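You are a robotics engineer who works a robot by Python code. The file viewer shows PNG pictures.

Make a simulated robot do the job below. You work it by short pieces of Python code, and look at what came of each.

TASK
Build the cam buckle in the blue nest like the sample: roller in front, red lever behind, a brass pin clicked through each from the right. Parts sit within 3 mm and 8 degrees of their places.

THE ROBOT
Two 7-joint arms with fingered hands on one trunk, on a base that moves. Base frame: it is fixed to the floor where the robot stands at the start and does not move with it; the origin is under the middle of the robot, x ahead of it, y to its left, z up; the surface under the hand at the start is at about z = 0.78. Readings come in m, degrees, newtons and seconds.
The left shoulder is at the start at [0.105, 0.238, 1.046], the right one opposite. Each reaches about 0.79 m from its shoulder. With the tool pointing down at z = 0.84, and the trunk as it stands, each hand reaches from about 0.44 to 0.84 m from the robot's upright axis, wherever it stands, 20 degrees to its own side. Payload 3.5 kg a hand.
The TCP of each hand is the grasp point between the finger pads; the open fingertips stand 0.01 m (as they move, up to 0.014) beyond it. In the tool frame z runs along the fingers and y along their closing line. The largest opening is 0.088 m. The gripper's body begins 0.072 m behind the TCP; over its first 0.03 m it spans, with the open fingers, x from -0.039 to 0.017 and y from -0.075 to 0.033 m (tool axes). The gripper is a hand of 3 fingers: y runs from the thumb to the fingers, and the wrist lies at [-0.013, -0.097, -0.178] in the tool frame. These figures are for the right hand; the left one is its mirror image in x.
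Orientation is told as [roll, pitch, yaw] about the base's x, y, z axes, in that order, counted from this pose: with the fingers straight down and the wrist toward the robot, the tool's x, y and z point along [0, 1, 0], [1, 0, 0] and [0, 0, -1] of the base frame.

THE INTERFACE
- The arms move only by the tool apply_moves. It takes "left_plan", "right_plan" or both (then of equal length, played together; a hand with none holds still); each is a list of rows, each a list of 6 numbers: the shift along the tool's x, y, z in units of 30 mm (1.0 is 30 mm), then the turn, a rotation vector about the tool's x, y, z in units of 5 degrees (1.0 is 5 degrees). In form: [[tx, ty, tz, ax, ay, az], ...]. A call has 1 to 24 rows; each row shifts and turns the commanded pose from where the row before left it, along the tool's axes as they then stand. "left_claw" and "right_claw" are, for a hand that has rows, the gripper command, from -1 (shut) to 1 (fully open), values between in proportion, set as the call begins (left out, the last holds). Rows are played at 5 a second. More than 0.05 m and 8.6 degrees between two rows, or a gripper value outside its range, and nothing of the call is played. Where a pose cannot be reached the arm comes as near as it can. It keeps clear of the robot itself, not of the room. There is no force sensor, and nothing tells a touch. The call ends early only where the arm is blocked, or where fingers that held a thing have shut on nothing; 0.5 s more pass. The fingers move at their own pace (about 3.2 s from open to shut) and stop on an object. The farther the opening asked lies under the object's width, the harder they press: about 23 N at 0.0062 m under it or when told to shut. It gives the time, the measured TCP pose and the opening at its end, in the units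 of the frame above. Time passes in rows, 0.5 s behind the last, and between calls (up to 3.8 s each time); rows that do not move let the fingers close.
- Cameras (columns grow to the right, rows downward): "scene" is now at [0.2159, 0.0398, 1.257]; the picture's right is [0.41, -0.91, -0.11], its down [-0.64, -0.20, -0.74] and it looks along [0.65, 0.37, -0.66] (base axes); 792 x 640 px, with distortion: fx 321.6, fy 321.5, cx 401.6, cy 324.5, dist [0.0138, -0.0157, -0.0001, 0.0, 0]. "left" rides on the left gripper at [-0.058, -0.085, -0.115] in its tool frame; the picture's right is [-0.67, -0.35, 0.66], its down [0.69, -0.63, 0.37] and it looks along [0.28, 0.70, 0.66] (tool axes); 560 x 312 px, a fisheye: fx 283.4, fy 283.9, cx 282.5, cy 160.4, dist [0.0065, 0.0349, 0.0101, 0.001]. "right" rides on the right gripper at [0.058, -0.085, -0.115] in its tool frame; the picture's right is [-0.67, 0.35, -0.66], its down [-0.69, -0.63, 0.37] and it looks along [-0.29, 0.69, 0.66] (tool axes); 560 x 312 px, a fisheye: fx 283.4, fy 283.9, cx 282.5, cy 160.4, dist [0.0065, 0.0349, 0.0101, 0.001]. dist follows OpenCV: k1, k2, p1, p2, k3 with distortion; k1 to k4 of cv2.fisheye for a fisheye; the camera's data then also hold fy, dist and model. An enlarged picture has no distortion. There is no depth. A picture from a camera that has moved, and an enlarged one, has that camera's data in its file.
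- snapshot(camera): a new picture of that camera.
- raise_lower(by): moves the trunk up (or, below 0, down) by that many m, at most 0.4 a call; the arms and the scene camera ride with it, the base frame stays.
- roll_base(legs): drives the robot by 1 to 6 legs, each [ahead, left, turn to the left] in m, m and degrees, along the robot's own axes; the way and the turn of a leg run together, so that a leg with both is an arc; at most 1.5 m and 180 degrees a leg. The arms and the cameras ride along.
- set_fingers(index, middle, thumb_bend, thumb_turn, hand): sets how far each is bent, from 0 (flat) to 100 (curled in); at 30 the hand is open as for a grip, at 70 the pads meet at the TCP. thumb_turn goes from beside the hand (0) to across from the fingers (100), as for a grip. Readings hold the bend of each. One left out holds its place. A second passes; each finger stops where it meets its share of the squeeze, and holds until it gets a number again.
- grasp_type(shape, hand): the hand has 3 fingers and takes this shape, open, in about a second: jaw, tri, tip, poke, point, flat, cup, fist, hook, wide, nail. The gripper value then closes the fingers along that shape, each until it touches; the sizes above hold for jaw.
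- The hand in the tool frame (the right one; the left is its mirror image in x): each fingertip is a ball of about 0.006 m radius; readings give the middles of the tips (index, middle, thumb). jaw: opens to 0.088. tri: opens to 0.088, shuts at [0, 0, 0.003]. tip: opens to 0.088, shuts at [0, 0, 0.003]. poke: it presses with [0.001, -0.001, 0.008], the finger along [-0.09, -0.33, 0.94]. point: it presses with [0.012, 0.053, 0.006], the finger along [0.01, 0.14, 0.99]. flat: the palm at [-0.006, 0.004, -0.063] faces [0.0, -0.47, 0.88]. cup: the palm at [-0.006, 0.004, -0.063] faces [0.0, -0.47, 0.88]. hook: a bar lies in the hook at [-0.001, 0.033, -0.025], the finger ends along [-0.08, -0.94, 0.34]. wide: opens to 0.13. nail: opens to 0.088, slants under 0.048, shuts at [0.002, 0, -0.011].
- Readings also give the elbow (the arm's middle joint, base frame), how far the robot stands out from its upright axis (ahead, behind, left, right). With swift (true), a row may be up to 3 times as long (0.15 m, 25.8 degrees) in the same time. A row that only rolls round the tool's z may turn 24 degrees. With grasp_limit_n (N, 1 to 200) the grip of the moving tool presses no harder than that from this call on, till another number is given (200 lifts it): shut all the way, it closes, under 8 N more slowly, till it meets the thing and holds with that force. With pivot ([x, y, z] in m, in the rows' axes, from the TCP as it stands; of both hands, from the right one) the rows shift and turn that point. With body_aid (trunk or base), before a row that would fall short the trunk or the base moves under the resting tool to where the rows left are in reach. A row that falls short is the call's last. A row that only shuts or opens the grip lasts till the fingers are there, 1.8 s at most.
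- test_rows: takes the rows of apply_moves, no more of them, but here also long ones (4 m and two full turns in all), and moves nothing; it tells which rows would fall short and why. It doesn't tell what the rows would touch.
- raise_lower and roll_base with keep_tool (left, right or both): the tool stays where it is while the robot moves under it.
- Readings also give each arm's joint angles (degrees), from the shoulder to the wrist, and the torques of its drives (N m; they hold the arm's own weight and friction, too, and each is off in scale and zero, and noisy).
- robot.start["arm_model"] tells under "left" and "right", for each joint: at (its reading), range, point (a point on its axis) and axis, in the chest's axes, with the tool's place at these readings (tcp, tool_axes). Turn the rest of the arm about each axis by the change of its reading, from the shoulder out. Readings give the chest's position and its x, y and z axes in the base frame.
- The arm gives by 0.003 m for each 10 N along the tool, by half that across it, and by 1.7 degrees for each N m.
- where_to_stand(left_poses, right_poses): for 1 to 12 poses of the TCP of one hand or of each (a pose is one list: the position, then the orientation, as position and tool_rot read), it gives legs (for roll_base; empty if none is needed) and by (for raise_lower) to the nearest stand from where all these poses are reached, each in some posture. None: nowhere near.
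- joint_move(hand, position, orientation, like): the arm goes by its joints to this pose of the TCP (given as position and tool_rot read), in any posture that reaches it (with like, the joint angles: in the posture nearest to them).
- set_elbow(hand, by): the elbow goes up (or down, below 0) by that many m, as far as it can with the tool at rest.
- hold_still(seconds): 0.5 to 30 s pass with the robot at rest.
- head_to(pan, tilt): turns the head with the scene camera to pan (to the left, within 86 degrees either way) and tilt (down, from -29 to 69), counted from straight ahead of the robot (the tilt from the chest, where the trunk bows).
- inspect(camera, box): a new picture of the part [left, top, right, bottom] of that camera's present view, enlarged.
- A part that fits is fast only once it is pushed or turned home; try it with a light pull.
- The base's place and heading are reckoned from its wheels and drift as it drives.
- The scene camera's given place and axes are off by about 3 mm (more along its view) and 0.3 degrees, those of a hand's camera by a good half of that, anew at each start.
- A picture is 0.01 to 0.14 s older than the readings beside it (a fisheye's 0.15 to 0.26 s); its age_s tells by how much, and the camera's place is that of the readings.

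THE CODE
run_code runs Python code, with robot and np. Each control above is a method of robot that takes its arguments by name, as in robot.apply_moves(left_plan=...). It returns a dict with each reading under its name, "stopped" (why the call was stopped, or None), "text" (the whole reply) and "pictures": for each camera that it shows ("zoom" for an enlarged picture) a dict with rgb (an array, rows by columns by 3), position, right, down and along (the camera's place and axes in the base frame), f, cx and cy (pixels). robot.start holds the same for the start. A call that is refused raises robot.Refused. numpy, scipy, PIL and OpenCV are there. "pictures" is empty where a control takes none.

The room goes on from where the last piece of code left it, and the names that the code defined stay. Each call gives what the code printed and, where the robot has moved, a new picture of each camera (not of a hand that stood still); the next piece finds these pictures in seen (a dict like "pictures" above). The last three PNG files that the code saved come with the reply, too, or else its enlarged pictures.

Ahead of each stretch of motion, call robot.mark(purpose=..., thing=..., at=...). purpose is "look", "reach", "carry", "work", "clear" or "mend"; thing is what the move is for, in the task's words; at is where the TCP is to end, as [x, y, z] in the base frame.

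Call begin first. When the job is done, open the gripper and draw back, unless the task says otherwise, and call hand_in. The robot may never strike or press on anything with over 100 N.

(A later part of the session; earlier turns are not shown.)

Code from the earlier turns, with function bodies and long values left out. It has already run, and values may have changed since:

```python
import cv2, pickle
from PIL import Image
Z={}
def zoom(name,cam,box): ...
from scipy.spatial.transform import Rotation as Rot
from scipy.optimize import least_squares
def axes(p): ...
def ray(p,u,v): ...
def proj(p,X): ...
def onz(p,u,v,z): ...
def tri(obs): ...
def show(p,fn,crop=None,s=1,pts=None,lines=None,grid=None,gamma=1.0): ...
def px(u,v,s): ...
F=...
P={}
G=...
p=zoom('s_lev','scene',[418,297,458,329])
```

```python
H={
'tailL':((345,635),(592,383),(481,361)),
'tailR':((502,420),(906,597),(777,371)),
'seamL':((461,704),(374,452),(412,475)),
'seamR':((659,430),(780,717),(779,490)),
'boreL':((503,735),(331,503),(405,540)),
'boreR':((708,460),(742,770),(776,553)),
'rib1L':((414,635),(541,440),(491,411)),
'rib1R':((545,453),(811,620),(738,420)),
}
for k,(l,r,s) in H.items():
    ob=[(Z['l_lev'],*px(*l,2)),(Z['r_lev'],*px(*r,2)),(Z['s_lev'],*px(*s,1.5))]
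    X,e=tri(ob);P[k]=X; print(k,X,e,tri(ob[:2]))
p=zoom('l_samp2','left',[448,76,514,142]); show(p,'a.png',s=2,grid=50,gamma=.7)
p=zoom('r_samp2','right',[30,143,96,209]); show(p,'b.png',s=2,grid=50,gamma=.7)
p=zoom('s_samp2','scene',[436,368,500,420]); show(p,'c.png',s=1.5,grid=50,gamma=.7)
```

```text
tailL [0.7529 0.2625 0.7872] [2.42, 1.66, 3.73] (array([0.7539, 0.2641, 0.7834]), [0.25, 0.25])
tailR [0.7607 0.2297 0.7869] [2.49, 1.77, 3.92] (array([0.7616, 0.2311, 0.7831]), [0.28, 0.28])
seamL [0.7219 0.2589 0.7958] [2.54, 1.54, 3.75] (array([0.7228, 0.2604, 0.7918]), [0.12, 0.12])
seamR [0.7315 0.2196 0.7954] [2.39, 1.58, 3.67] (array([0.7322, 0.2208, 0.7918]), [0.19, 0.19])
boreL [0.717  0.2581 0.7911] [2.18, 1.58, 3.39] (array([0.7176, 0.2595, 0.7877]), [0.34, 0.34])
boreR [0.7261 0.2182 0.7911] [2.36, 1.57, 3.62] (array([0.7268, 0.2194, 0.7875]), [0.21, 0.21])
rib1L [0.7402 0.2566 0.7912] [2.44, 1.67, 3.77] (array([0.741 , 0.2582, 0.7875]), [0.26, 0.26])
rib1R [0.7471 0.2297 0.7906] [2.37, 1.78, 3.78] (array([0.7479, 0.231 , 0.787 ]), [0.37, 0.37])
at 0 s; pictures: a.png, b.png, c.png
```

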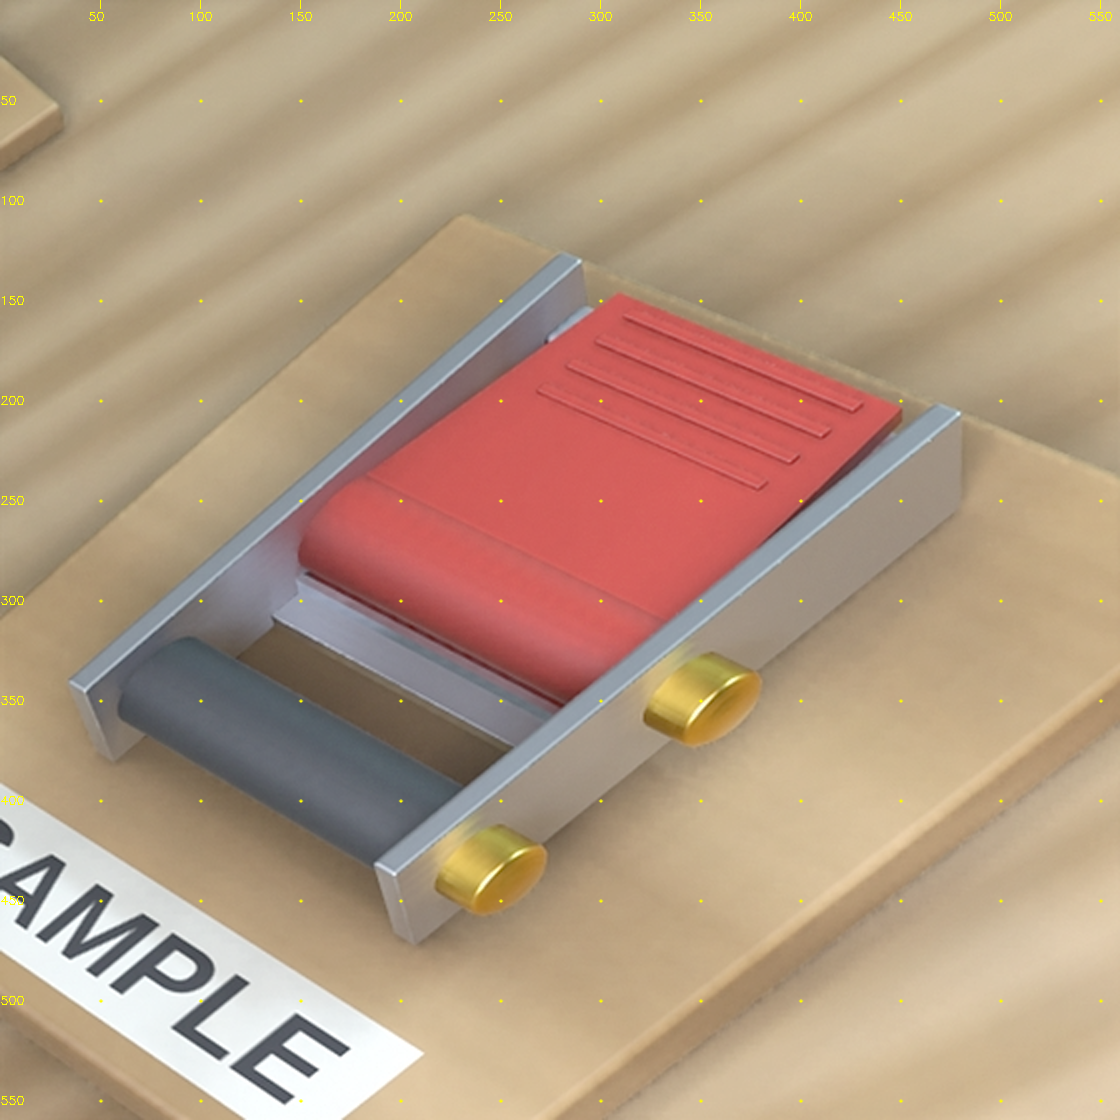

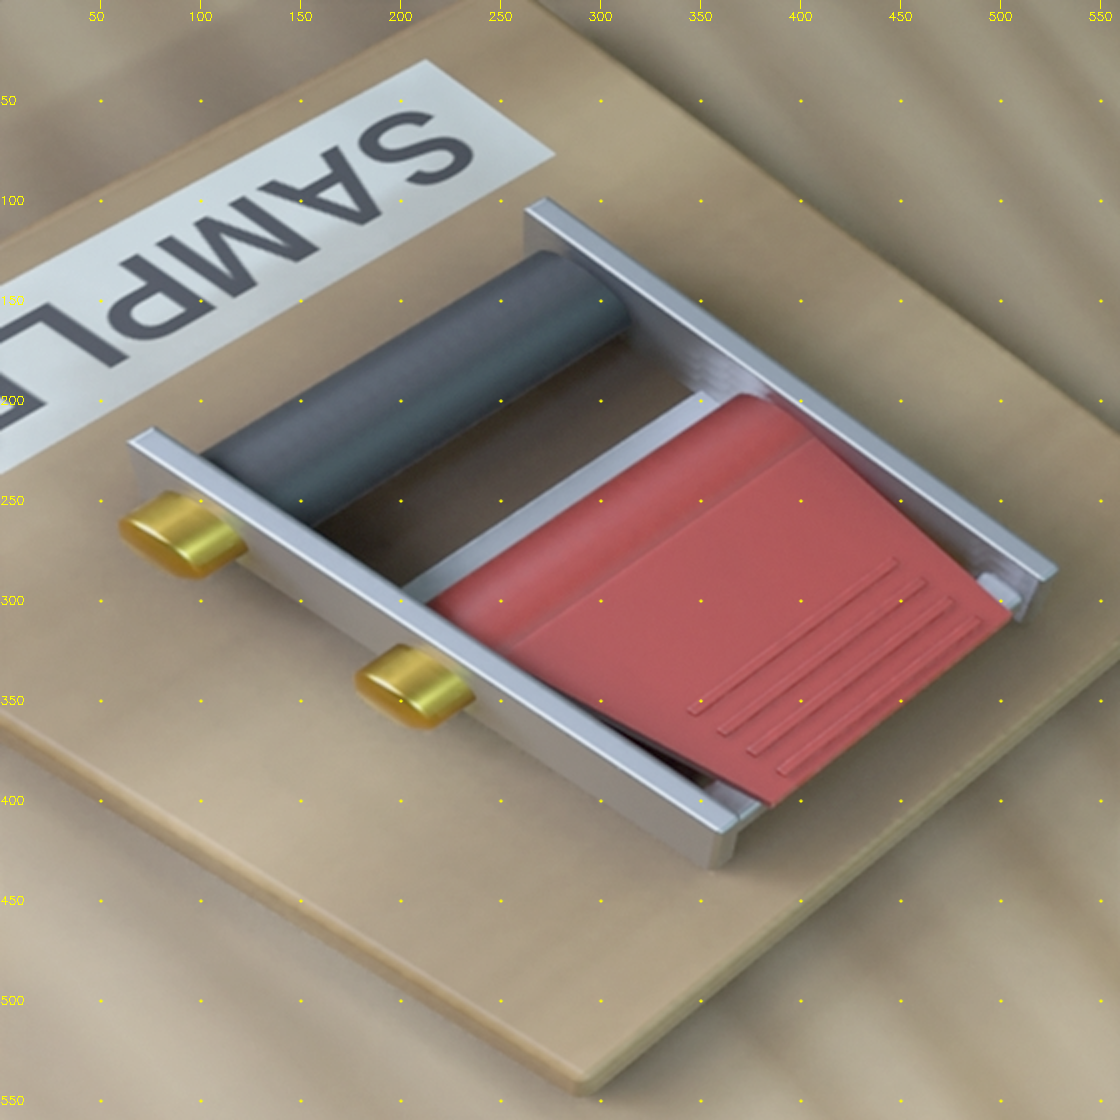

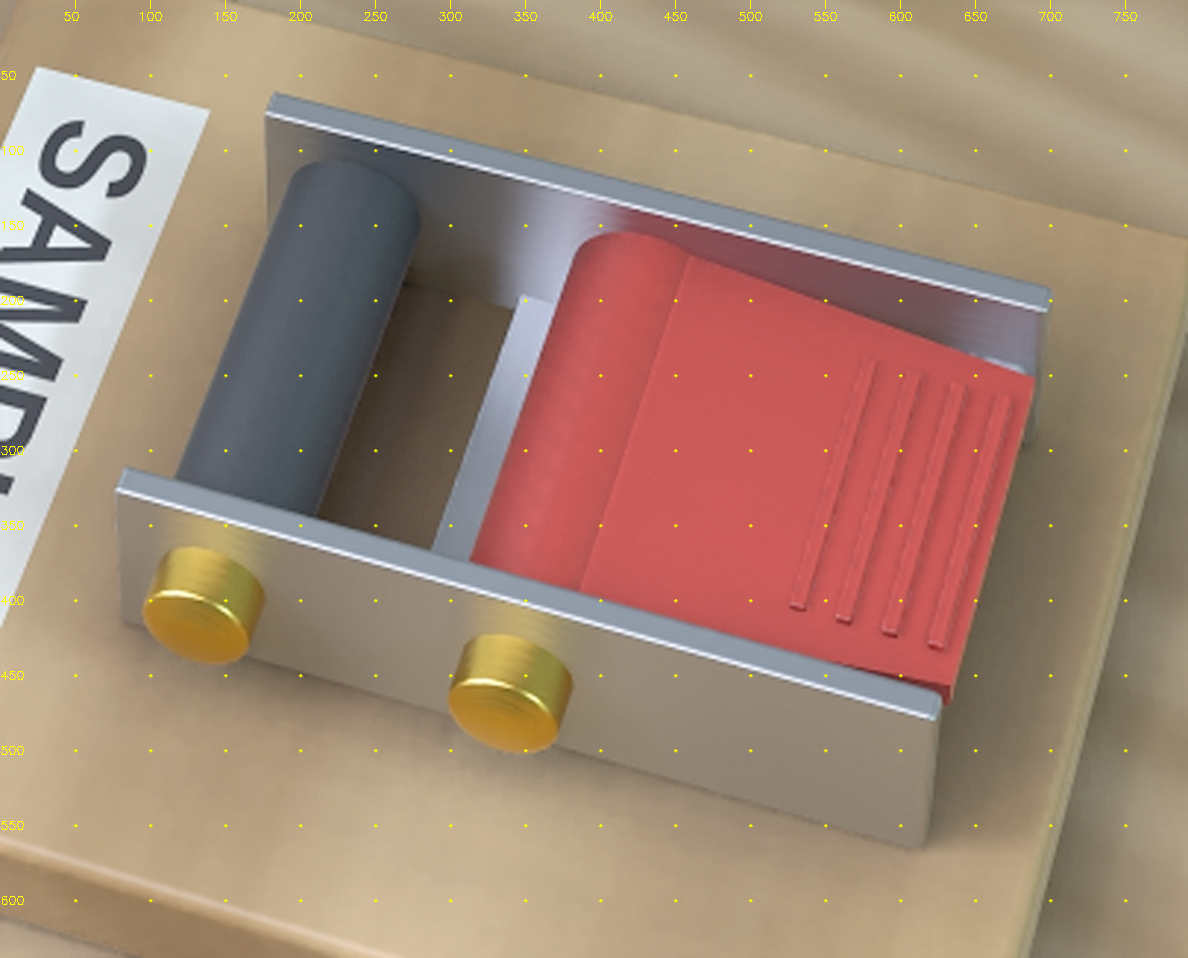

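```python
S={
'sLFo':((69,682),(546,198),(274,93)),
'sLFi':((86,692),(524,210),(266,113)),
'sLBo':((563,253),(1058,569),(1051,289)),
'sLBi':((581,261),(1041,582),(1047,310)),
'sRFi':((374,865),(154,427),(125,467)),
'sRFo':((395,877),(127,442),(116,491)),
'sRBi':((939,403),(740,820),(942,694)),
'sRBo':((962,413),(718,836),(936,719)),
'stailL':((619,292),(1012,615),(1035,376)),
'stailR':((902,407),(770,805),(951,685)),
'sseamL':((362,474),(815,437),(691,256)),
'srib1L':((539,390),(895,560),(870,359)),
'srib1R':((764,486),(692,713),(797,607)),
'shF':((505,879),(162,549),(196,627)),
'shB':((721,707),(397,703),(504,716)),
}
for k,(l,r,s) in S.items():
    ob=[(Z['l_samp2'],*px(*l,2)),(Z['r_samp2'],*px(*r,2)),(Z['s_samp2'],*px(*s,1.5))]
    X,e=tri(ob);P[k]=X; print(k,X,e,tri(ob[:2]))
def frame(pre):
    LF=(P[pre+'LFo']+P[pre+'LFi'])/2;LB=(P[pre+'LBo']+P[pre+'LBi'])/2;RF=(P[pre+'RFo']+P[pre+'RFi'])/2;RB=(P[pre+'RBo']+P[pre+'RBi'])/2
    c=(LF+LB+RF+RB)/4; a=(LB-LF+RB-RF); a[2]=0;a/=np.linalg.norm(a)
    return c,np.array([a,[-a[1],a[0],0],[0,0,1]]).T
c,A=frame('s'); print(c,np.degrees(np.arctan2(A[1,0],A[0,0])))
for k in S: print(k,((P[k]-c)@A*1000).round(1))
c,A=frame(''); print(c,np.degrees(np.arctan2(A[1,0],A[0,0])))
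for k in F: print(k,((P[k]-c)@A*1000).round(1))
p=zoom('s_lh','scene',[170,160,330,310]); show(p,'a.png',gamma=.7)
p=zoom('s_rh','scene',[600,60,792,270]); show(p,'b.png',gamma=.7)
```

```text
sLFo [0.5602 0.1567 0.8142] [1.85, 1.68, 2.83] (array([0.56  , 0.1575, 0.8113]), [0.7, 0.7])
sLFi [0.5575 0.1567 0.8144] [1.9, 1.67, 2.89] (array([0.5573, 0.1575, 0.8114]), [0.68, 0.68])
sLBo [0.5613 0.0843 0.8138] [1.83, 1.72, 2.82] (array([0.5611, 0.0847, 0.8109]), [0.76, 0.76])
sLBi [0.5588 0.0842 0.8138] [1.88, 1.82, 2.92] (array([0.5586, 0.0847, 0.8109]), [0.83, 0.83])
sRFi [0.5155 0.1563 0.8138] [1.76, 1.68, 2.63] (array([0.5151, 0.157 , 0.8111]), [0.8, 0.8])
sRFo [0.5128 0.1562 0.8139] [1.76, 1.65, 2.64] (array([0.5123, 0.157 , 0.8112]), [0.77, 0.77])
sRBi [0.5164 0.0836 0.8137] [1.77, 1.78, 2.65] (array([0.516, 0.084, 0.811]), [0.9, 0.9])
sRBo [0.5138 0.0836 0.8137] [1.8, 1.85, 2.7] (array([0.5133, 0.0841, 0.8111]), [0.97, 0.97])
stailL [0.5546 0.0839 0.8096] [1.84, 1.78, 2.82] (array([0.5544, 0.0843, 0.8066]), [0.82, 0.82])
stailR [0.5205 0.0835 0.8095] [1.74, 1.84, 2.62] (array([0.5201, 0.0839, 0.8068]), [0.98, 0.98])
sseamL [0.5578 0.1161 0.8098] [1.73, 1.81, 2.71] (array([0.5576, 0.1168, 0.8073]), [0.92, 0.92])
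srib1L [0.5514 0.0981 0.8098] [1.9, 1.71, 2.9] (array([0.5512, 0.0986, 0.8068]), [0.72, 0.72])
srib1R [0.5236 0.0976 0.8098] [1.76, 1.63, 2.64] (array([0.5233, 0.098 , 0.807 ]), [0.75, 0.75])
shF [0.5079 0.1473 0.8044] [1.66, 1.82, 2.46] (array([0.5075, 0.148 , 0.802 ]), [1.03, 1.03])
shB [0.5082 0.1191 0.8042] [1.64, 1.79, 2.43] (array([0.5079, 0.1197, 0.8017]), [0.99, 0.99])
[0.537  0.1202 0.8139] -89.16311100051435
sLFo [-36.2  23.7   0.3]
sLFi [-36.2  21.    0.4]
sLBo [36.3 23.7 -0.1]
sLBi [36.3 21.3 -0.1]
sRFi [-36.4 -21.   -0.1]
sRFo [-36.4 -23.7  -0. ]
sRBi [ 36.3 -21.2  -0.2]
sRBo [ 36.3 -23.8  -0.2]
stailL [36.5 17.  -4.3]
stailR [ 36.5 -17.1  -4.4]
sseamL [ 4.4 20.7 -4.1]
srib1L [22.3 14.1 -4.2]
srib1R [ 22.4 -13.8  -4.1]
shF [-27.5 -28.7  -9.5]
shB [  0.7 -28.8  -9.7]
[0.6104 0.2763 0.8375] -12.296537654386835
RFi [-35.8 -20.9  -0.4]
RFo [-35.8 -23.5  -0.4]
RBi [ 36.2 -21.1  -0. ]
RBo [ 36.1 -23.4  -0.4]
LFo [-36.2  23.5   0.3]
LFi [-36.1  21.    0.2]
LBo [35.9 23.6  0.3]
LBi [35.6 20.9  0.4]
hRF [-27.2 -23.9  -9.5]
hRB [  0.7 -23.6  -9.8]
hLF [-27.4  20.8  -9.3]
hLB [ 0.5 20.9 -9.1]
nFR [-42.  -27.8 -52.7]
nFL [-42.8  30.7 -52. ]
screw [ -1.1 -40.  -47.2]
at 0 s; pictures: a.png, b.png
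```

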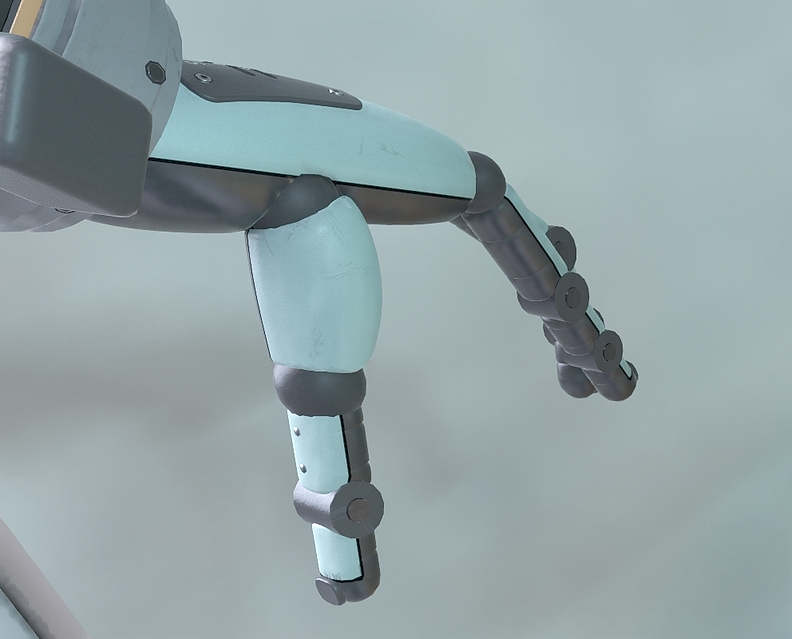

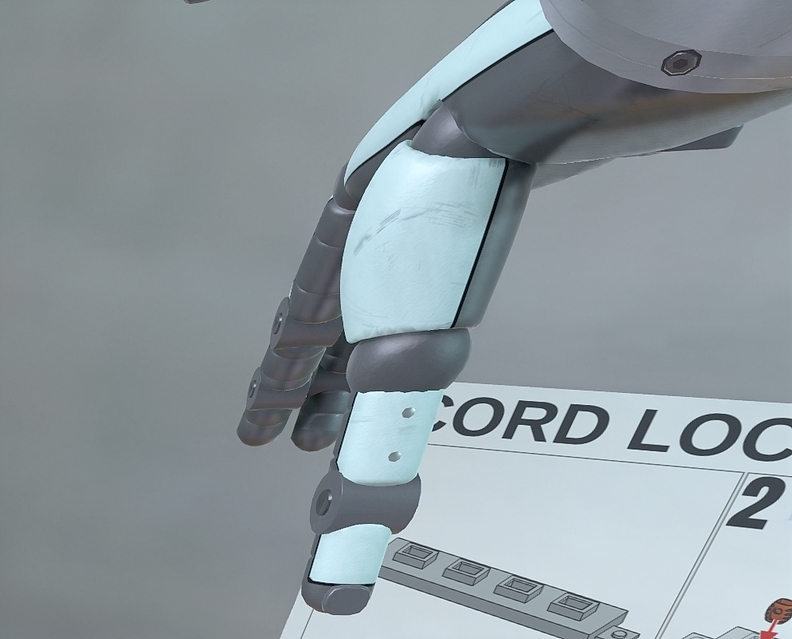

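```python
R0=np.array([[0,1,0],[1,0,0],[0,0,-1.]]).T
def Rof(rpy): return Rot.from_euler('xyz',rpy,degrees=True).as_matrix()@R0
def rpyof(R): return Rot.from_matrix(R@R0.T).as_euler('xyz',degrees=True)
st=robot.start
def tips(st,h='left'): return np.array(st[h+'_position'])+np.array(st[h+'_fingertips'])@Rof(st[h+'_tool_rot']).T
sc=st['pictures']['scene'];lc=st['pictures']['left'];rc=st['pictures']['right']
for uv in [(288,360),(429,243),(600,562),(640,292)]: print(uv,onz(sc,*uv,0.783))
print('floor',[onz(sc,*uv,0) for uv in [(232,638),(368,490)]])
print('l',[onz(lc,*uv,0.782) for uv in [(266,90),(305,250),(345,277)]])
p=zoom('l_tips','left',[215,115,295,195]); show(p,'a.png',s=1.6,gamma=.6,pts=tips(st))
p=zoom('s_lt','scene',[212,255,262,305]); show(p,'b.png',gamma=.6,pts=tips(st))
p=zoom('s_lf','scene',[265,210,315,260]); show(p,'c.png',gamma=.6,pts=tips(st))
```

```text
(288, 360) [0.5123 0.4937 0.783 ]
(429, 243) [1.0545 0.3816 0.783 ]
(600, 562) [ 0.376  -0.0829  0.783 ]
(640, 292) [ 0.9402 -0.1571  0.783 ]
floor [array([0.0353, 0.6663, 0.    ]), array([0.5606, 0.4889, 0.    ])]
l [array([1.028 , 0.3857, 0.782 ]), array([0.5757, 0.4908, 0.782 ]), array([0.4896, 0.4474, 0.782 ])]
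at 0 s; pictures: a.png, b.png, c.png
```

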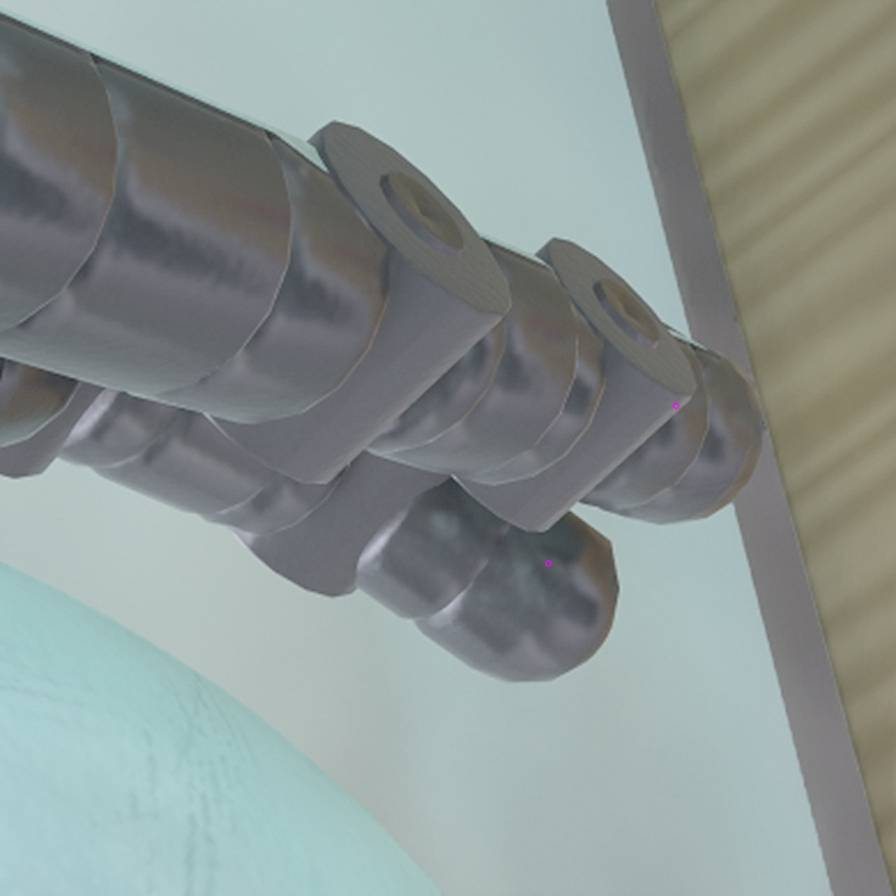

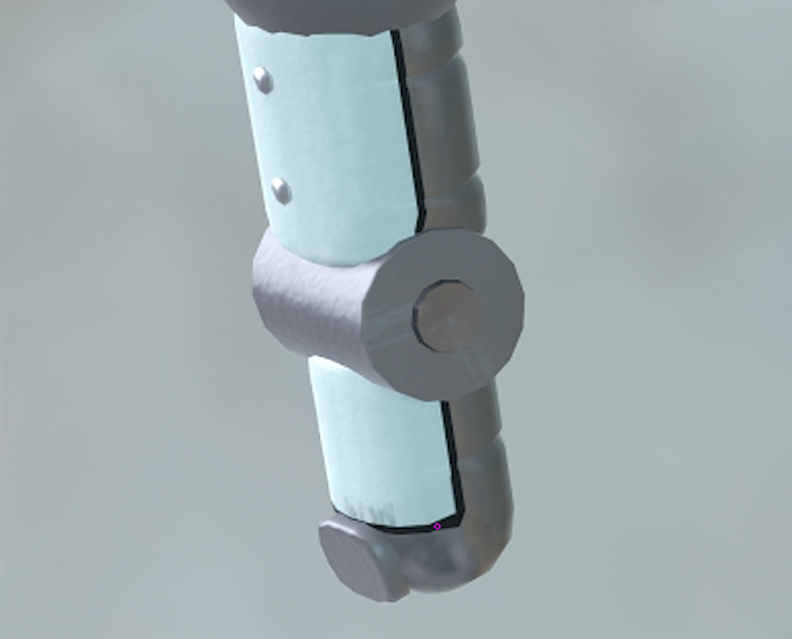

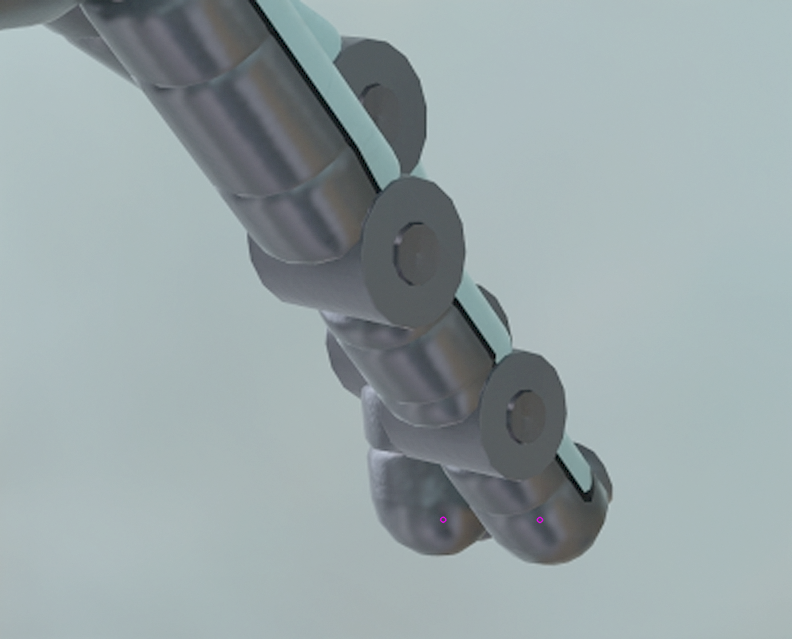

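```python
p=zoom('s_wall','scene',[0,170,400,640]); show(p,'a.png',s=1.3,gamma=.8,grid=50)
p=zoom('l_wall','left',[240,60,480,312]); show(p,'b.png',s=1.6,gamma=.6,grid=50)
```

```text
at 0 s; pictures: a.png, b.png
```

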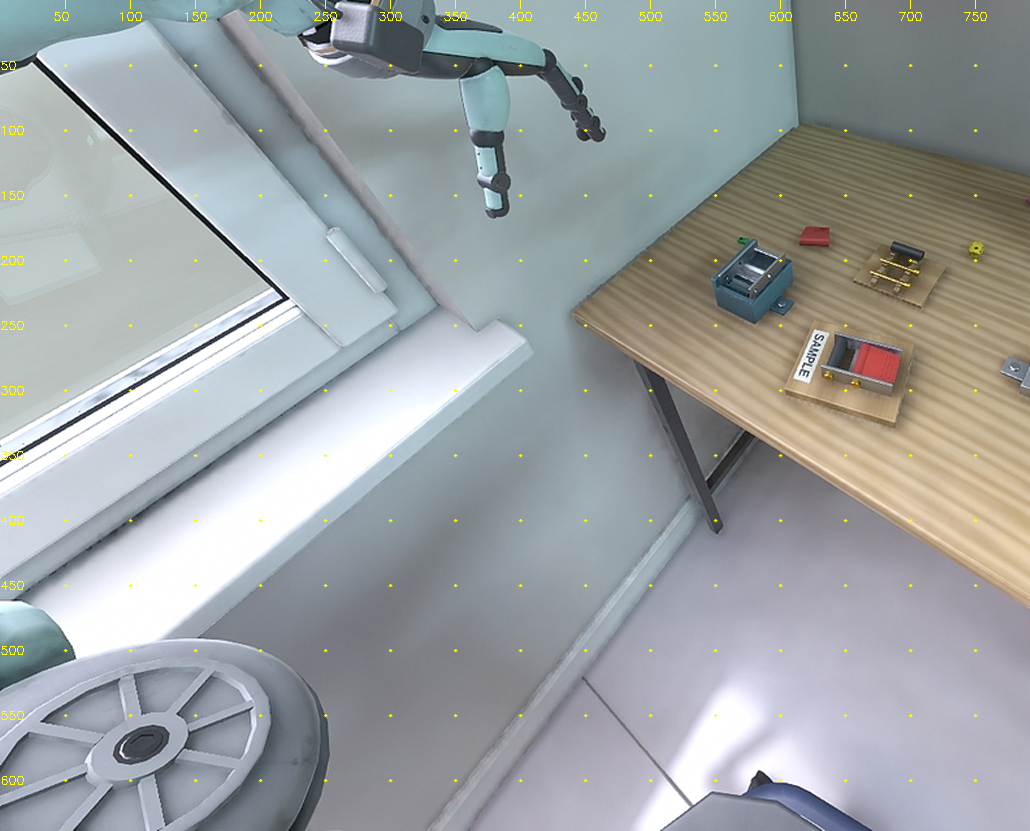

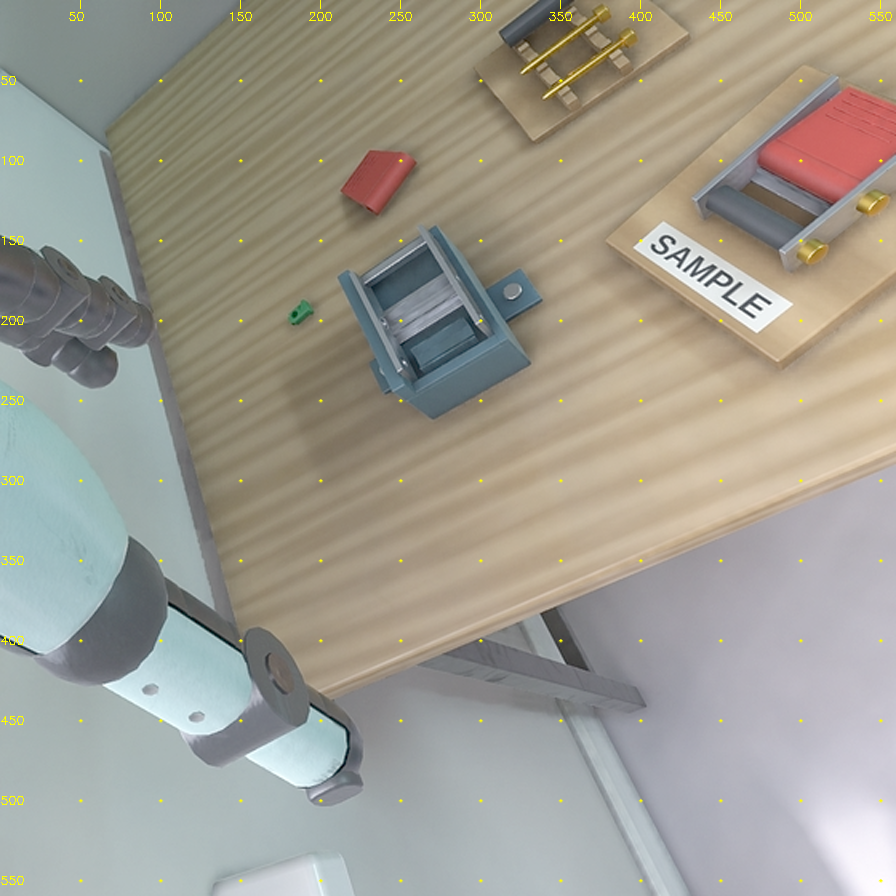

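```python
sw,lw=Z['s_wall'],Z['l_wall']
print('skirt',onz(sw,*px(463,829,1.3),0),onz(sw,*px(700,521,1.3),0),onz(lw,*px(690,893,1.6),0),onz(lw,*px(594,702,1.6),0))
print('sill corner',tri([(sw,*px(526,340,1.3)),(lw,*px(315,853,1.6))]),tri([(sw,*px(498,320,1.3)),(lw,*px(215,882,1.6))]))
print('table corner',tri([(sw,*px(797,125,1.3)),(lw,*px(105,133,1.6))]))
def yawR(y,p=0,r=0): return Rof([r,p,y])
def rows_between(p0,Ra,pts):
    rows=[]
    for p1,Rb in pts:
        t=Ra.T@(np.array(p1)-p0)/0.03; w=Rot.from_matrix(Ra.T@Rb).as_rotvec(degrees=True)/5
        rows.append([float(x) for x in np.r_[t,w]]); p0=np.array(p1);Ra=Rb
    return rows
p0=np.array(st['left_position']);Ra=Rof(st['left_tool_rot'])
way=[([.723,.113,.86],yawR(-12)),([.723,.113,.80],yawR(-12)),([.723,.113,.87],yawR(-12)),([.584,.282,.87],yawR(-12)),([.584,.282,.83],yawR(-12)),([.584,.282,.87],yawR(-12)),([.737,.243,.85],yawR(13,10)),([.737,.243,.79],yawR(13,10)),([.737,.243,.87],yawR(13,10)),([.625,.274,.87],yawR(-12,-4)),([.625,.274,.83],yawR(-12,-4)),([.666,.1,.87],yawR(-12)),([.666,.1,.80],yawR(-12)),([.565,.2,.83],yawR(-12)),([.578,.255,.83],yawR(-12))]
r=robot.test_rows(left_plan=rows_between(p0,Ra,way)); print(r)
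```

```text
skirt [-0.0446  0.6331  0.    ] [0.551  0.4933 0.    ] [0.3667 0.5345 0.    ] [0.5641 0.4883 0.    ]
sill corner (array([0.4255, 0.4727, 0.8335]), [0.06, 0.06]) (array([0.4385, 0.5297, 0.8326]), [0.48, 0.48])
table corner (array([1.0231, 0.3767, 0.7967]), [1.65, 1.65])
{'stopped': None, 'text': 'every row is in reach\nleft fingertips at the last pose, as now bent (base frame): [[0.623, 0.241, 0.829], [0.627, 0.254, 0.828], [0.528, 0.266, 0.83]]', 'every row is in reach': '', 'left fingertips at the last pose, as now bent (base frame)': [[0.623, 0.241, 0.829], [0.627, 0.254, 0.828], [0.528, 0.266, 0.83]], 'pictures': {}}
at 0 s; pictures: scene
```

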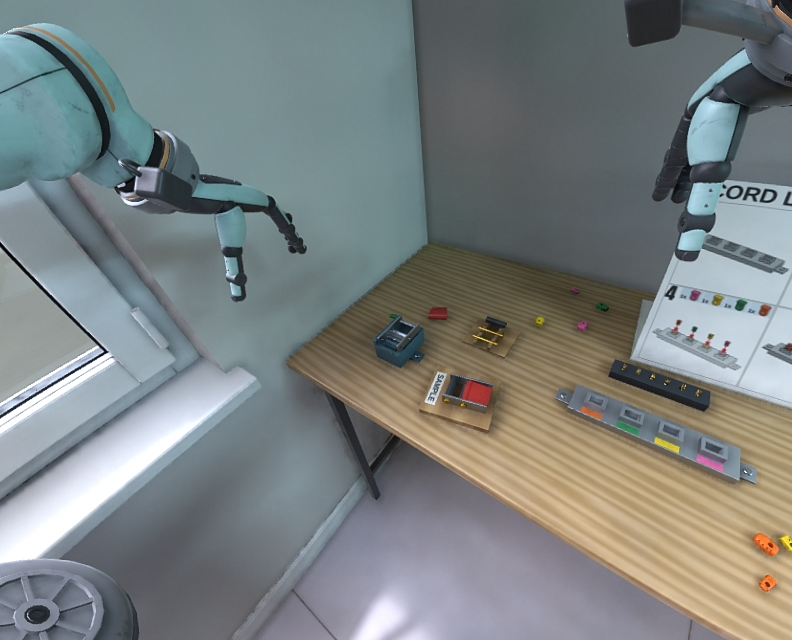

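```python
OBS=[]
for D,(a,b,c_) in [(F,('l_nest2','r_nest2','s_nest2')),(G,('l_rack','r_rack','s_rack2')),(H,('l_lev','r_lev','s_lev')),(S,('l_samp2','r_samp2','s_samp2'))]:
    for k,(l,r,s) in D.items(): OBS.append((k,[(Z[a],*px(*l,2)),(Z[b],*px(*r,2)),(Z[c_],*px(*s,1.5))]))
def corr(p,x):
    A=axes(p); q=dict(p); B=A@Rot.from_rotvec(np.radians(x[3:6])).as_matrix()
    q['position']=np.array(p['position'])+A@(np.array(x[:3])/1000); q['right'],q['down'],q['along']=B.T; return q
def res(x,out=None):
    r=[];Q={}
    for k,ob in OBS:
        o2=[(corr(p,x[6*i:6*i+6]),u,v) for i,(p,u,v) in enumerate(ob)]
        X,_=tri(o2);Q[k]=X
        for p,u,v in o2:
            o,d=ray(p,u,v); r+=list(np.cross(d,X-o)*1000/0.15)
    z=np.array([Q[k][2] for k in list(F)[:8]]); r+=list((z-z.mean())*1000/.2)
    z=np.array([Q[k][2] for k in list(S)[:8]]); r+=list((z-z.mean())*1000/.2)
    r+=list(x/np.array([1.3,1.3,2,.15,.15,.15]*2+[2.2,2.2,4,.25,.25,.25]))
    if out is not None: out.update(Q)
    return np.array(r)
sol=least_squares(res,np.zeros(18),loss='soft_l1',f_scale=2); print(sol.x.reshape(3,6)); Q={};res(sol.x,Q); CX=sol.x.reshape(3,6)
for k in Q: print(k,Q[k],end='; ')
P0=dict(P);P=Q
cN,AN=frame(''); print('\nnest',cN,np.degrees(np.arctan2(AN[1,0],AN[0,0])))
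for k in F: print(k,((P[k]-cN)@AN*1000).round(1),end='; ')
cS,AS=frame('s')
for k in S: print(k,((P[k]-cS)@AS*1000).round(1),end='; ')
am=st['arm_model']['left']
def fk(q,stt=st):
    Rr=np.eye(3);t=np.zeros(3);pts=[]
    for i in range(7):
        a=np.array(am['axis'][i]);pp=np.array(am['point'][i]); pts.append(Rr@pp+t)
        Ri=Rot.from_rotvec(a/np.linalg.norm(a)*np.radians(q[i]-am['at'][i])).as_matrix()
        t=Rr@(pp-Ri@pp)+t;Rr=Rr@Ri
    C=np.array(stt['chest axes']).T;c=np.array(stt['chest position'])
    return c+C@(Rr@np.array(am['tcp'])+t),C@Rr@np.array(am['tool_axes']).T,c+np.array(pts)@C.T
def ik(p,R,q0):
    f=lambda q:np.r_[(fk(q)[0]-p)*1000,Rot.from_matrix(fk(q)[1].T@R).as_rotvec(degrees=True)*5,(q-q0)*0.02]
    rg=np.array(am['range']); return least_squares(f,q0,bounds=(rg[:,0],rg[:,1])).x
def wallgap(e): return float((np.array([0.4385,0.5297])-np.array(e[:2]))@np.array([np.sin(np.radians(13)),np.cos(np.radians(13))]))
q=np.array(am['at']);pp=p0;RR=Ra;print('\n',fk(q)[0],fk(q)[2][3],wallgap(fk(q)[2][3]))
for p1,R1 in way:
    for s in np.linspace(0,1,6)[1:]:
        q=ik(pp+(np.array(p1)-pp)*s,RR@Rot.from_rotvec(Rot.from_matrix(RR.T@R1).as_rotvec()*s).as_matrix(),q)
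    pp=np.array(p1);RR=R1;e=fk(q)[2][3];print(p1,q.round(0),e,round(wallgap(e),3))
```

```text
[[ 0.42   -0.3977 -2.3461 -0.0687 -0.1026  0.0495]
 [-0.7288 -0.2523  1.104  -0.0432 -0.0716  0.1608]
 [-0.4928 -1.1649  1.2225 -0.4418 -0.2111  0.1948]]
RFi [0.5708 0.2648 0.835 ]; RFo [0.5701 0.2623 0.835 ]; RBi [0.6412 0.2492 0.8352]; RBo [0.6406 0.2469 0.8349]; LFo [0.5803 0.3087 0.835 ]; LFi [0.5798 0.3062 0.8349]; LBo [0.651  0.2934 0.8351]; LBi [0.6501 0.2908 0.8351]; hRF [0.5785 0.2601 0.8258]; hRB [0.6059 0.2544 0.8254]; hLF [0.5883 0.3042 0.8254]; hLB [0.6156 0.2983 0.8256]; nFR [0.5632 0.2595 0.7822]; nFL [0.5754 0.3176 0.7821]; screw [0.6006 0.2387 0.7879]; bFL [0.6671 0.168  0.7869]; bFR [0.649  0.081  0.7865]; bBL [0.7455 0.1517 0.7855]; bBR [0.726  0.0643 0.7862]; bFRb [0.6498 0.0809 0.7801]; tip1 [0.6752 0.1498 0.7987]; tip2 [0.7009 0.1442 0.7986]; head1 [0.6648 0.1011 0.7989]; head2 [0.6906 0.0956 0.7988]; rolR [0.7177 0.094  0.8027]; rolL [0.7264 0.1339 0.8027]; railLr [0.6612 0.1395 0.7874]; railRr [0.6549 0.1102 0.7871]; railRt [0.6549 0.1103 0.7959]; tailL [0.7537 0.2641 0.7839]; tailR [0.7611 0.231  0.7839]; seamL [0.7225 0.2604 0.7926]; seamR [0.7316 0.2208 0.7927]; boreL [0.7175 0.2596 0.788 ]; boreR [0.7262 0.2194 0.7884]; rib1L [0.7408 0.2582 0.788 ]; rib1R [0.7474 0.231  0.7877]; sLFo [0.5593 0.1576 0.813 ]; sLFi [0.5566 0.1575 0.8131]; sLBo [0.56   0.0851 0.8131]; sLBi [0.5575 0.0851 0.8131]; sRFi [0.5145 0.1571 0.8128]; sRFo [0.5117 0.1571 0.8129]; sRBi [0.5151 0.0844 0.8132]; sRBo [0.5125 0.0844 0.8132]; stailL [0.5533 0.0848 0.8089]; stailR [0.5192 0.0843 0.8089]; sseamL [0.5567 0.117  0.8089]; srib1L [0.5502 0.0989 0.809 ]; srib1R [0.5224 0.0984 0.8092]; shF [0.5069 0.1482 0.8034]; shB [0.5071 0.12   0.8034]; 
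nest [0.6105 0.2778 0.835 ] -12.363207349649722
RFi [-36.  -21.2  -0.1]; RFo [-36.1 -23.8  -0. ]; RBi [ 36.1 -21.4   0.2]; RBo [ 36.1 -23.7  -0.1]; LFo [-36.1  23.8  -0. ]; LFi [-36.1  21.2  -0.1]; LBo [36.2 23.9  0. ]; LBi [35.9 21.2  0.1]; hRF [-27.5 -24.2  -9.2]; hRB [  0.5 -23.8  -9.6]; hLF [-27.4  21.1  -9.6]; hLB [ 0.6 21.2 -9.5]; nFR [-42.3 -28.  -52.8]; nFL [-42.8  31.4 -53. ]; screw [ -1.3 -40.3 -47.1]; sLFo [-36.3  23.8  -0.1]; sLFi [-36.3  21.    0.1]; sLBo [36.2 23.7  0.1]; sLBi [36.2 21.3  0. ]; sRFi [-36.3 -21.   -0.3]; sRFo [-36.3 -23.8  -0.2]; sRBi [ 36.4 -21.2   0.1]; sRBo [ 36.4 -23.8   0.2]; stailL [36.5 17.  -4.2]; stailR [ 36.5 -17.1  -4.1]; sseamL [ 4.3 20.7 -4.2]; srib1L [22.3 14.1 -4.1]; srib1R [ 22.5 -13.8  -3.9]; shF [-27.4 -28.8  -9.7]; shB [  0.8 -28.8  -9.6]; 
 [0.4317 0.3236 1.0796] [0.099  0.4935 1.208 ] 0.11168179331120623
[0.723, 0.113, 0.86] [-66. 147.  76.  94.  83. -38.  65.] [0.3015 0.4168 1.142 ] 0.141
[0.723, 0.113, 0.8] [-66. 147.  69.  96.  73. -31.  71.] [0.3013 0.4183 1.139 ] 0.139
[0.723, 0.113, 0.87] [-66. 147.  77.  94.  84. -39.  64.] [0.3015 0.4165 1.1425] 0.141
[0.584, 0.282, 0.87] [-66. 136.  72.  99.  92. -43.  53.] [0.2619 0.4571 1.1444] 0.111
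[0.584, 0.282, 0.83] [-66. 140.  64.  98.  84. -35.  57.] [0.2743 0.4475 1.1401] 0.117
[0.584, 0.282, 0.87] [-61. 137.  66.  99.  93. -41.  53.] [0.263  0.4525 1.1532] 0.115
[0.737, 0.243, 0.85] [-66. 147.  72.  82.  99. -50.  72.] [0.3014 0.4178 1.1401] 0.14
[0.737, 0.243, 0.79] [-66. 147.  65.  85.  93. -42.  75.] [0.301  0.4196 1.1371] 0.138
[0.737, 0.243, 0.87] [-66. 147.  74.  80. 100. -53.  71.] [0.3014 0.4172 1.1412] 0.14
[0.625, 0.274, 0.87] [-66. 142.  70.  91.  91. -37.  51.] [0.2843 0.4369 1.1415] 0.125
[0.625, 0.274, 0.83] [-66. 146.  62.  90.  83. -29.  56.] [0.2963 0.4255 1.1366] 0.134
[0.666, 0.1, 0.87] [-66. 147.  79. 100.  81. -44.  72.] [0.3015 0.4162 1.1432] 0.141
[0.666, 0.1, 0.8] [-66. 147.  70. 102.  70. -36.  79.] [0.3013 0.4182 1.1394] 0.14
[0.565, 0.2, 0.83] [-66. 147.  68. 105.  75. -45.  80.] [0.2998 0.4198 1.1401] 0.138
[0.578, 0.255, 0.83] [-66. 142.  66. 101.  80. -38.  66.] [0.2816 0.4402 1.1401] 0.122
at 0 s; pictures: none, as the robot has not moved
```

```python
from scipy.interpolate import BSpline
from scipy.spatial.transform import Slerp
CMD={'p':np.array(st['left_position'],float),'R':Rof([0,0,0])}
LOG=[];last=st
def claw(g): return float(np.clip(g/0.088*2-1,-1,1))
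def brief(r):
    print('stopped',r['stopped'],'t',r['time_s'],'pos',r['left_position'],'rot',r['left_tool_rot'],'gap',r['left_finger_gap'],'bend',r['left_bend'])
    print(' cmd',CMD['p'],rpyof(CMD['R']).round(2),'err mm',((np.array(r['left_position'])-CMD['p'])*1000).round(1))
    print(' tips',r['left_fingertips'],'elbow',r['left_elbow'],'wall',round(wallgap(r['left_elbow']),3))
    print(' q',r['left_joint angles'],'tau',r['left_joint torques'],'chest',r['chest position'],'base',r['robot x, y, heading'])
def play(pts,g=None,quiet=False,**kw):
    global last
    rows=rows_between(CMD['p'],CMD['R'],pts)
    if g is not None: kw['left_claw']=claw(g)
    r=robot.apply_moves(left_plan=rows,**kw)
    CMD['p']=np.array(pts[-1][0],float);CMD['R']=pts[-1][1];last=r;LOG.append((CMD['p'].copy(),CMD['R'].copy(),r))
    if not quiet: brief(r)
    return r
def curve(ctrl,R1,n,rot=(0,1)):
    C=np.array([CMD['p']]+[np.array(c,float) for c in ctrl]);k=min(3 if len(C)<=4 else 2,len(C)-1)
    t=np.r_[[0]*k,np.linspace(0,1,len(C)-k+1),[1]*k]; X=BSpline(t,C,k)(np.linspace(0,1,600))
    L=np.r_[0,np.cumsum(np.linalg.norm(np.diff(X,axis=0),axis=1))]
    ta=np.arange(1,n+1)/n; s=(1-np.cos(np.pi*ta))/2
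    w=Rot.from_matrix(CMD['R'].T@R1).as_rotvec(); out=[]
    for si,ti in zip(s,ta):
        p=np.array([np.interp(si*L[-1],L,X[:,j]) for j in range(3)]) if L[-1]>1e-9 else C[-1]
        a=np.clip((ti-rot[0])/(rot[1]-rot[0]),0,1);a=(1-np.cos(np.pi*a))/2
        out.append((p,CMD['R']@Rot.from_rotvec(w*a).as_matrix()))
    return out
UP=np.array([0,0,1.])
rolC=(P['rolR']+P['rolL'])/2; Rr=yawR(-12.3)
tgt=rolC-0.001*Rr[:,0]+UP*0.030
pts=curve([[0.58,0.21,1.02],tgt+UP*0.10,tgt],Rr,16)
print(max(np.linalg.norm(r[:3])*30 for r in rows_between(CMD['p'],CMD['R'],pts)))
robot.mark(purpose='reach',thing='roller',at=[float(x) for x in rolC+UP*0.005])
r=play(pts,g=0.019); print(r['text'])
```

```text
44.143530416767724
stopped None t 4.5 pos [0.7193, 0.1132, 0.835] rot [0.0, 0.2, -12.2] gap 0.0189 bend [61.0, 62.0, 62.0, 100.0]
 cmd [0.7218 0.113  0.8327] [  0.    0.  -12.3] err mm [-2.5  0.2  2.3]
 tips [[-0.005, 0.0162, 0.0025], [0.0096, 0.0151, 0.0029], [0.0, -0.0153, 0.0031]] elbow [0.3919, 0.3071, 0.9612] wall 0.227
 q [79.1, 32.7, -39.9, 66.8, 68.1, -83.9, 52.1] tau [13.64, 4.85, 6.26, 2.65, -0.16, 0.28, 0.01] chest [0.0539, 0.0023, 1.0512] base [0.0028, -0.0008, -0.1]
time_s: 4.5
left_position: [0.7193, 0.1132, 0.835]
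left_tool_rot: [0.0, 0.2, -12.2]
left_finger_gap: 0.0189
left_shape: jaw
left_bend: [61.0, 62.0, 62.0, 100.0]
left_fingertips: [[-0.005, 0.0162, 0.0025], [0.0096, 0.0151, 0.0029], [0.0, -0.0153, 0.0031]]
left_joint angles: [79.1, 32.7, -39.9, 66.8, 68.1, -83.9, 52.1]
left_joint torques: [13.64, 4.85, 6.26, 2.65, -0.16, 0.28, 0.01]
left_elbow: [0.3919, 0.3071, 0.9612]
right_position: [0.5134, -0.0421, 1.1317]
right_tool_rot: [-0.1, 0.3, 0.0]
right_finger_gap: 0.0877
right_shape: jaw
right_bend: [30.0, 30.0, 30.0, 97.0]
right_fingertips: [[0.005, 0.0487, 0.0026], [-0.009, 0.0496, 0.0034], [0.0003, -0.0504, 0.0017]]
right_joint angles: [140.3, 54.8, -81.2, 99.7, -120.5, 106.7, -138.2]
right_joint torques: [10.95, 2.49, 4.71, -3.07, -0.42, -0.25, 0.03]
right_elbow: [0.326, -0.3259, 1.2602]
left joints allow a turn about the tool's z of: [50.0, -70.0]
trunk travel left (down, up): [-0.137, 0.318]
robot x, y, heading: [0.0028, -0.0008, -0.1]
stands out: [0.77, 0.235, 0.384, 0.383]
chest position: [0.0539, 0.0023, 1.0512]
chest axes: [[0.9635, -0.0001, -0.2675], [0.0, 1.0, -0.0002], [0.2675, 0.0002, 0.9635]]
head pan, tilt: [25.0, 27.5]
at 4 s; pictures: scene, left
```

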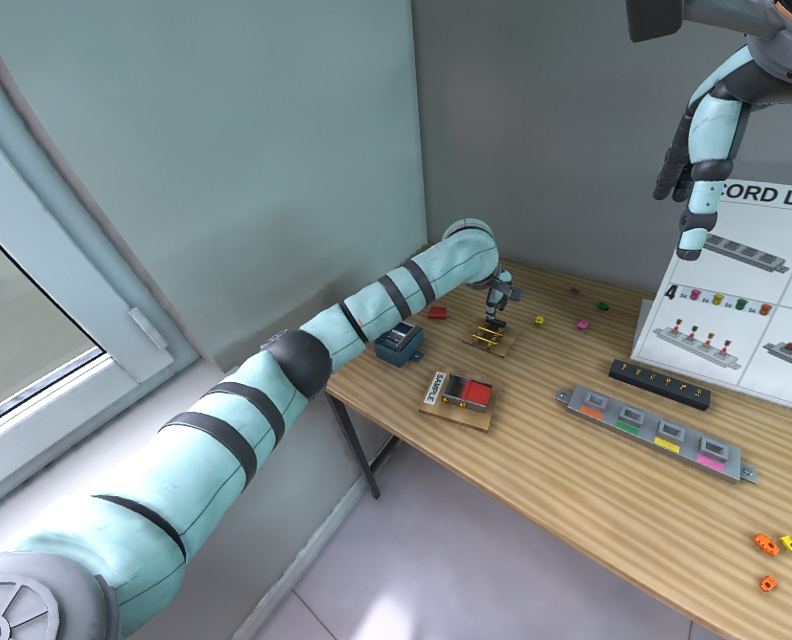

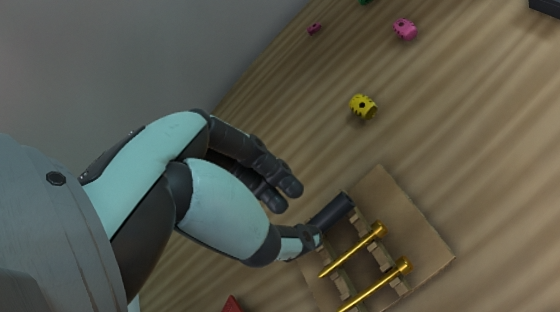

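```python
CI={'left':0,'right':1,'scene':2}
def snap(cam):
    r=robot.snapshot(camera=cam); return r
def zat(name,cam,X,half):
    full=snap(cam)['pictures'][cam]; u,v=proj(corr(full,CX[CI[cam]]),X)[0]
    Hh,W=full['rgb'].shape[:2]; hx=half; hy=half*(0.808 if cam=='scene' else 1)
    u=np.clip(u,hx,W-hx);v=np.clip(v,hy,Hh-hy)
    p=zoom(name+'_raw',cam,[int(round(u-hx)),int(round(v-hy)),int(round(u+hx)),int(round(v+hy))]); Z[name]=corr(p,CX[CI[cam]]); return Z[name]
def circ(c,ax,r,n=25):
    ax=np.array(ax,float);ax/=np.linalg.norm(ax);a=np.cross(ax,[0.3,0.1,1]);a/=np.linalg.norm(a);b=np.cross(ax,a);t=np.linspace(0,2*np.pi,n)
    return np.array(c)+r*(np.outer(np.cos(t),a)+np.outer(np.sin(t),b))
def balls(p,T,r=0.006): return [circ(t,t-p['position'],r) for t in T]
r=snap('left'); print(r['text'], {a:b for a,b in r['pictures']['left'].items() if a!='rgb'})
print(last['pictures']['left']['position'] if 'left' in last['pictures'] else None, seen['left']['position'])
kp=np.array([P[k] for k in G])
for nm,cam,h,fn,s in [('l1','left',75,'a.png',2),('r1','right',32,'b.png',2),('s1','scene',35,'c.png',1.5)]:
    p=zat(nm,cam,rolC+np.array([-0.008,0,0.008]),h); show(p,fn,s=s,gamma=.6,pts=kp,lines=balls(p,tips(last))+[circ(P['rolR'],Rr[:,0],.006)])
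```

```text
taken {'position': array([0.6253, 0.076 , 0.9501]), 'right': array([-0.4869, -0.5796, -0.6535]), 'down': array([-0.4695,  0.8045, -0.3638]), 'along': array([ 0.7366,  0.1296, -0.6638]), 'f': 283.4, 'cx': 282.5, 'cy': 160.4, 'fy': 283.9, 'dist': array([0.0065, 0.0349, 0.0101, 0.001 ]), 'model': 'fisheye', 'age_s': 0.175}
None [0.6253 0.076  0.9501]
at 4 s; pictures: a.png, b.png, c.png
```

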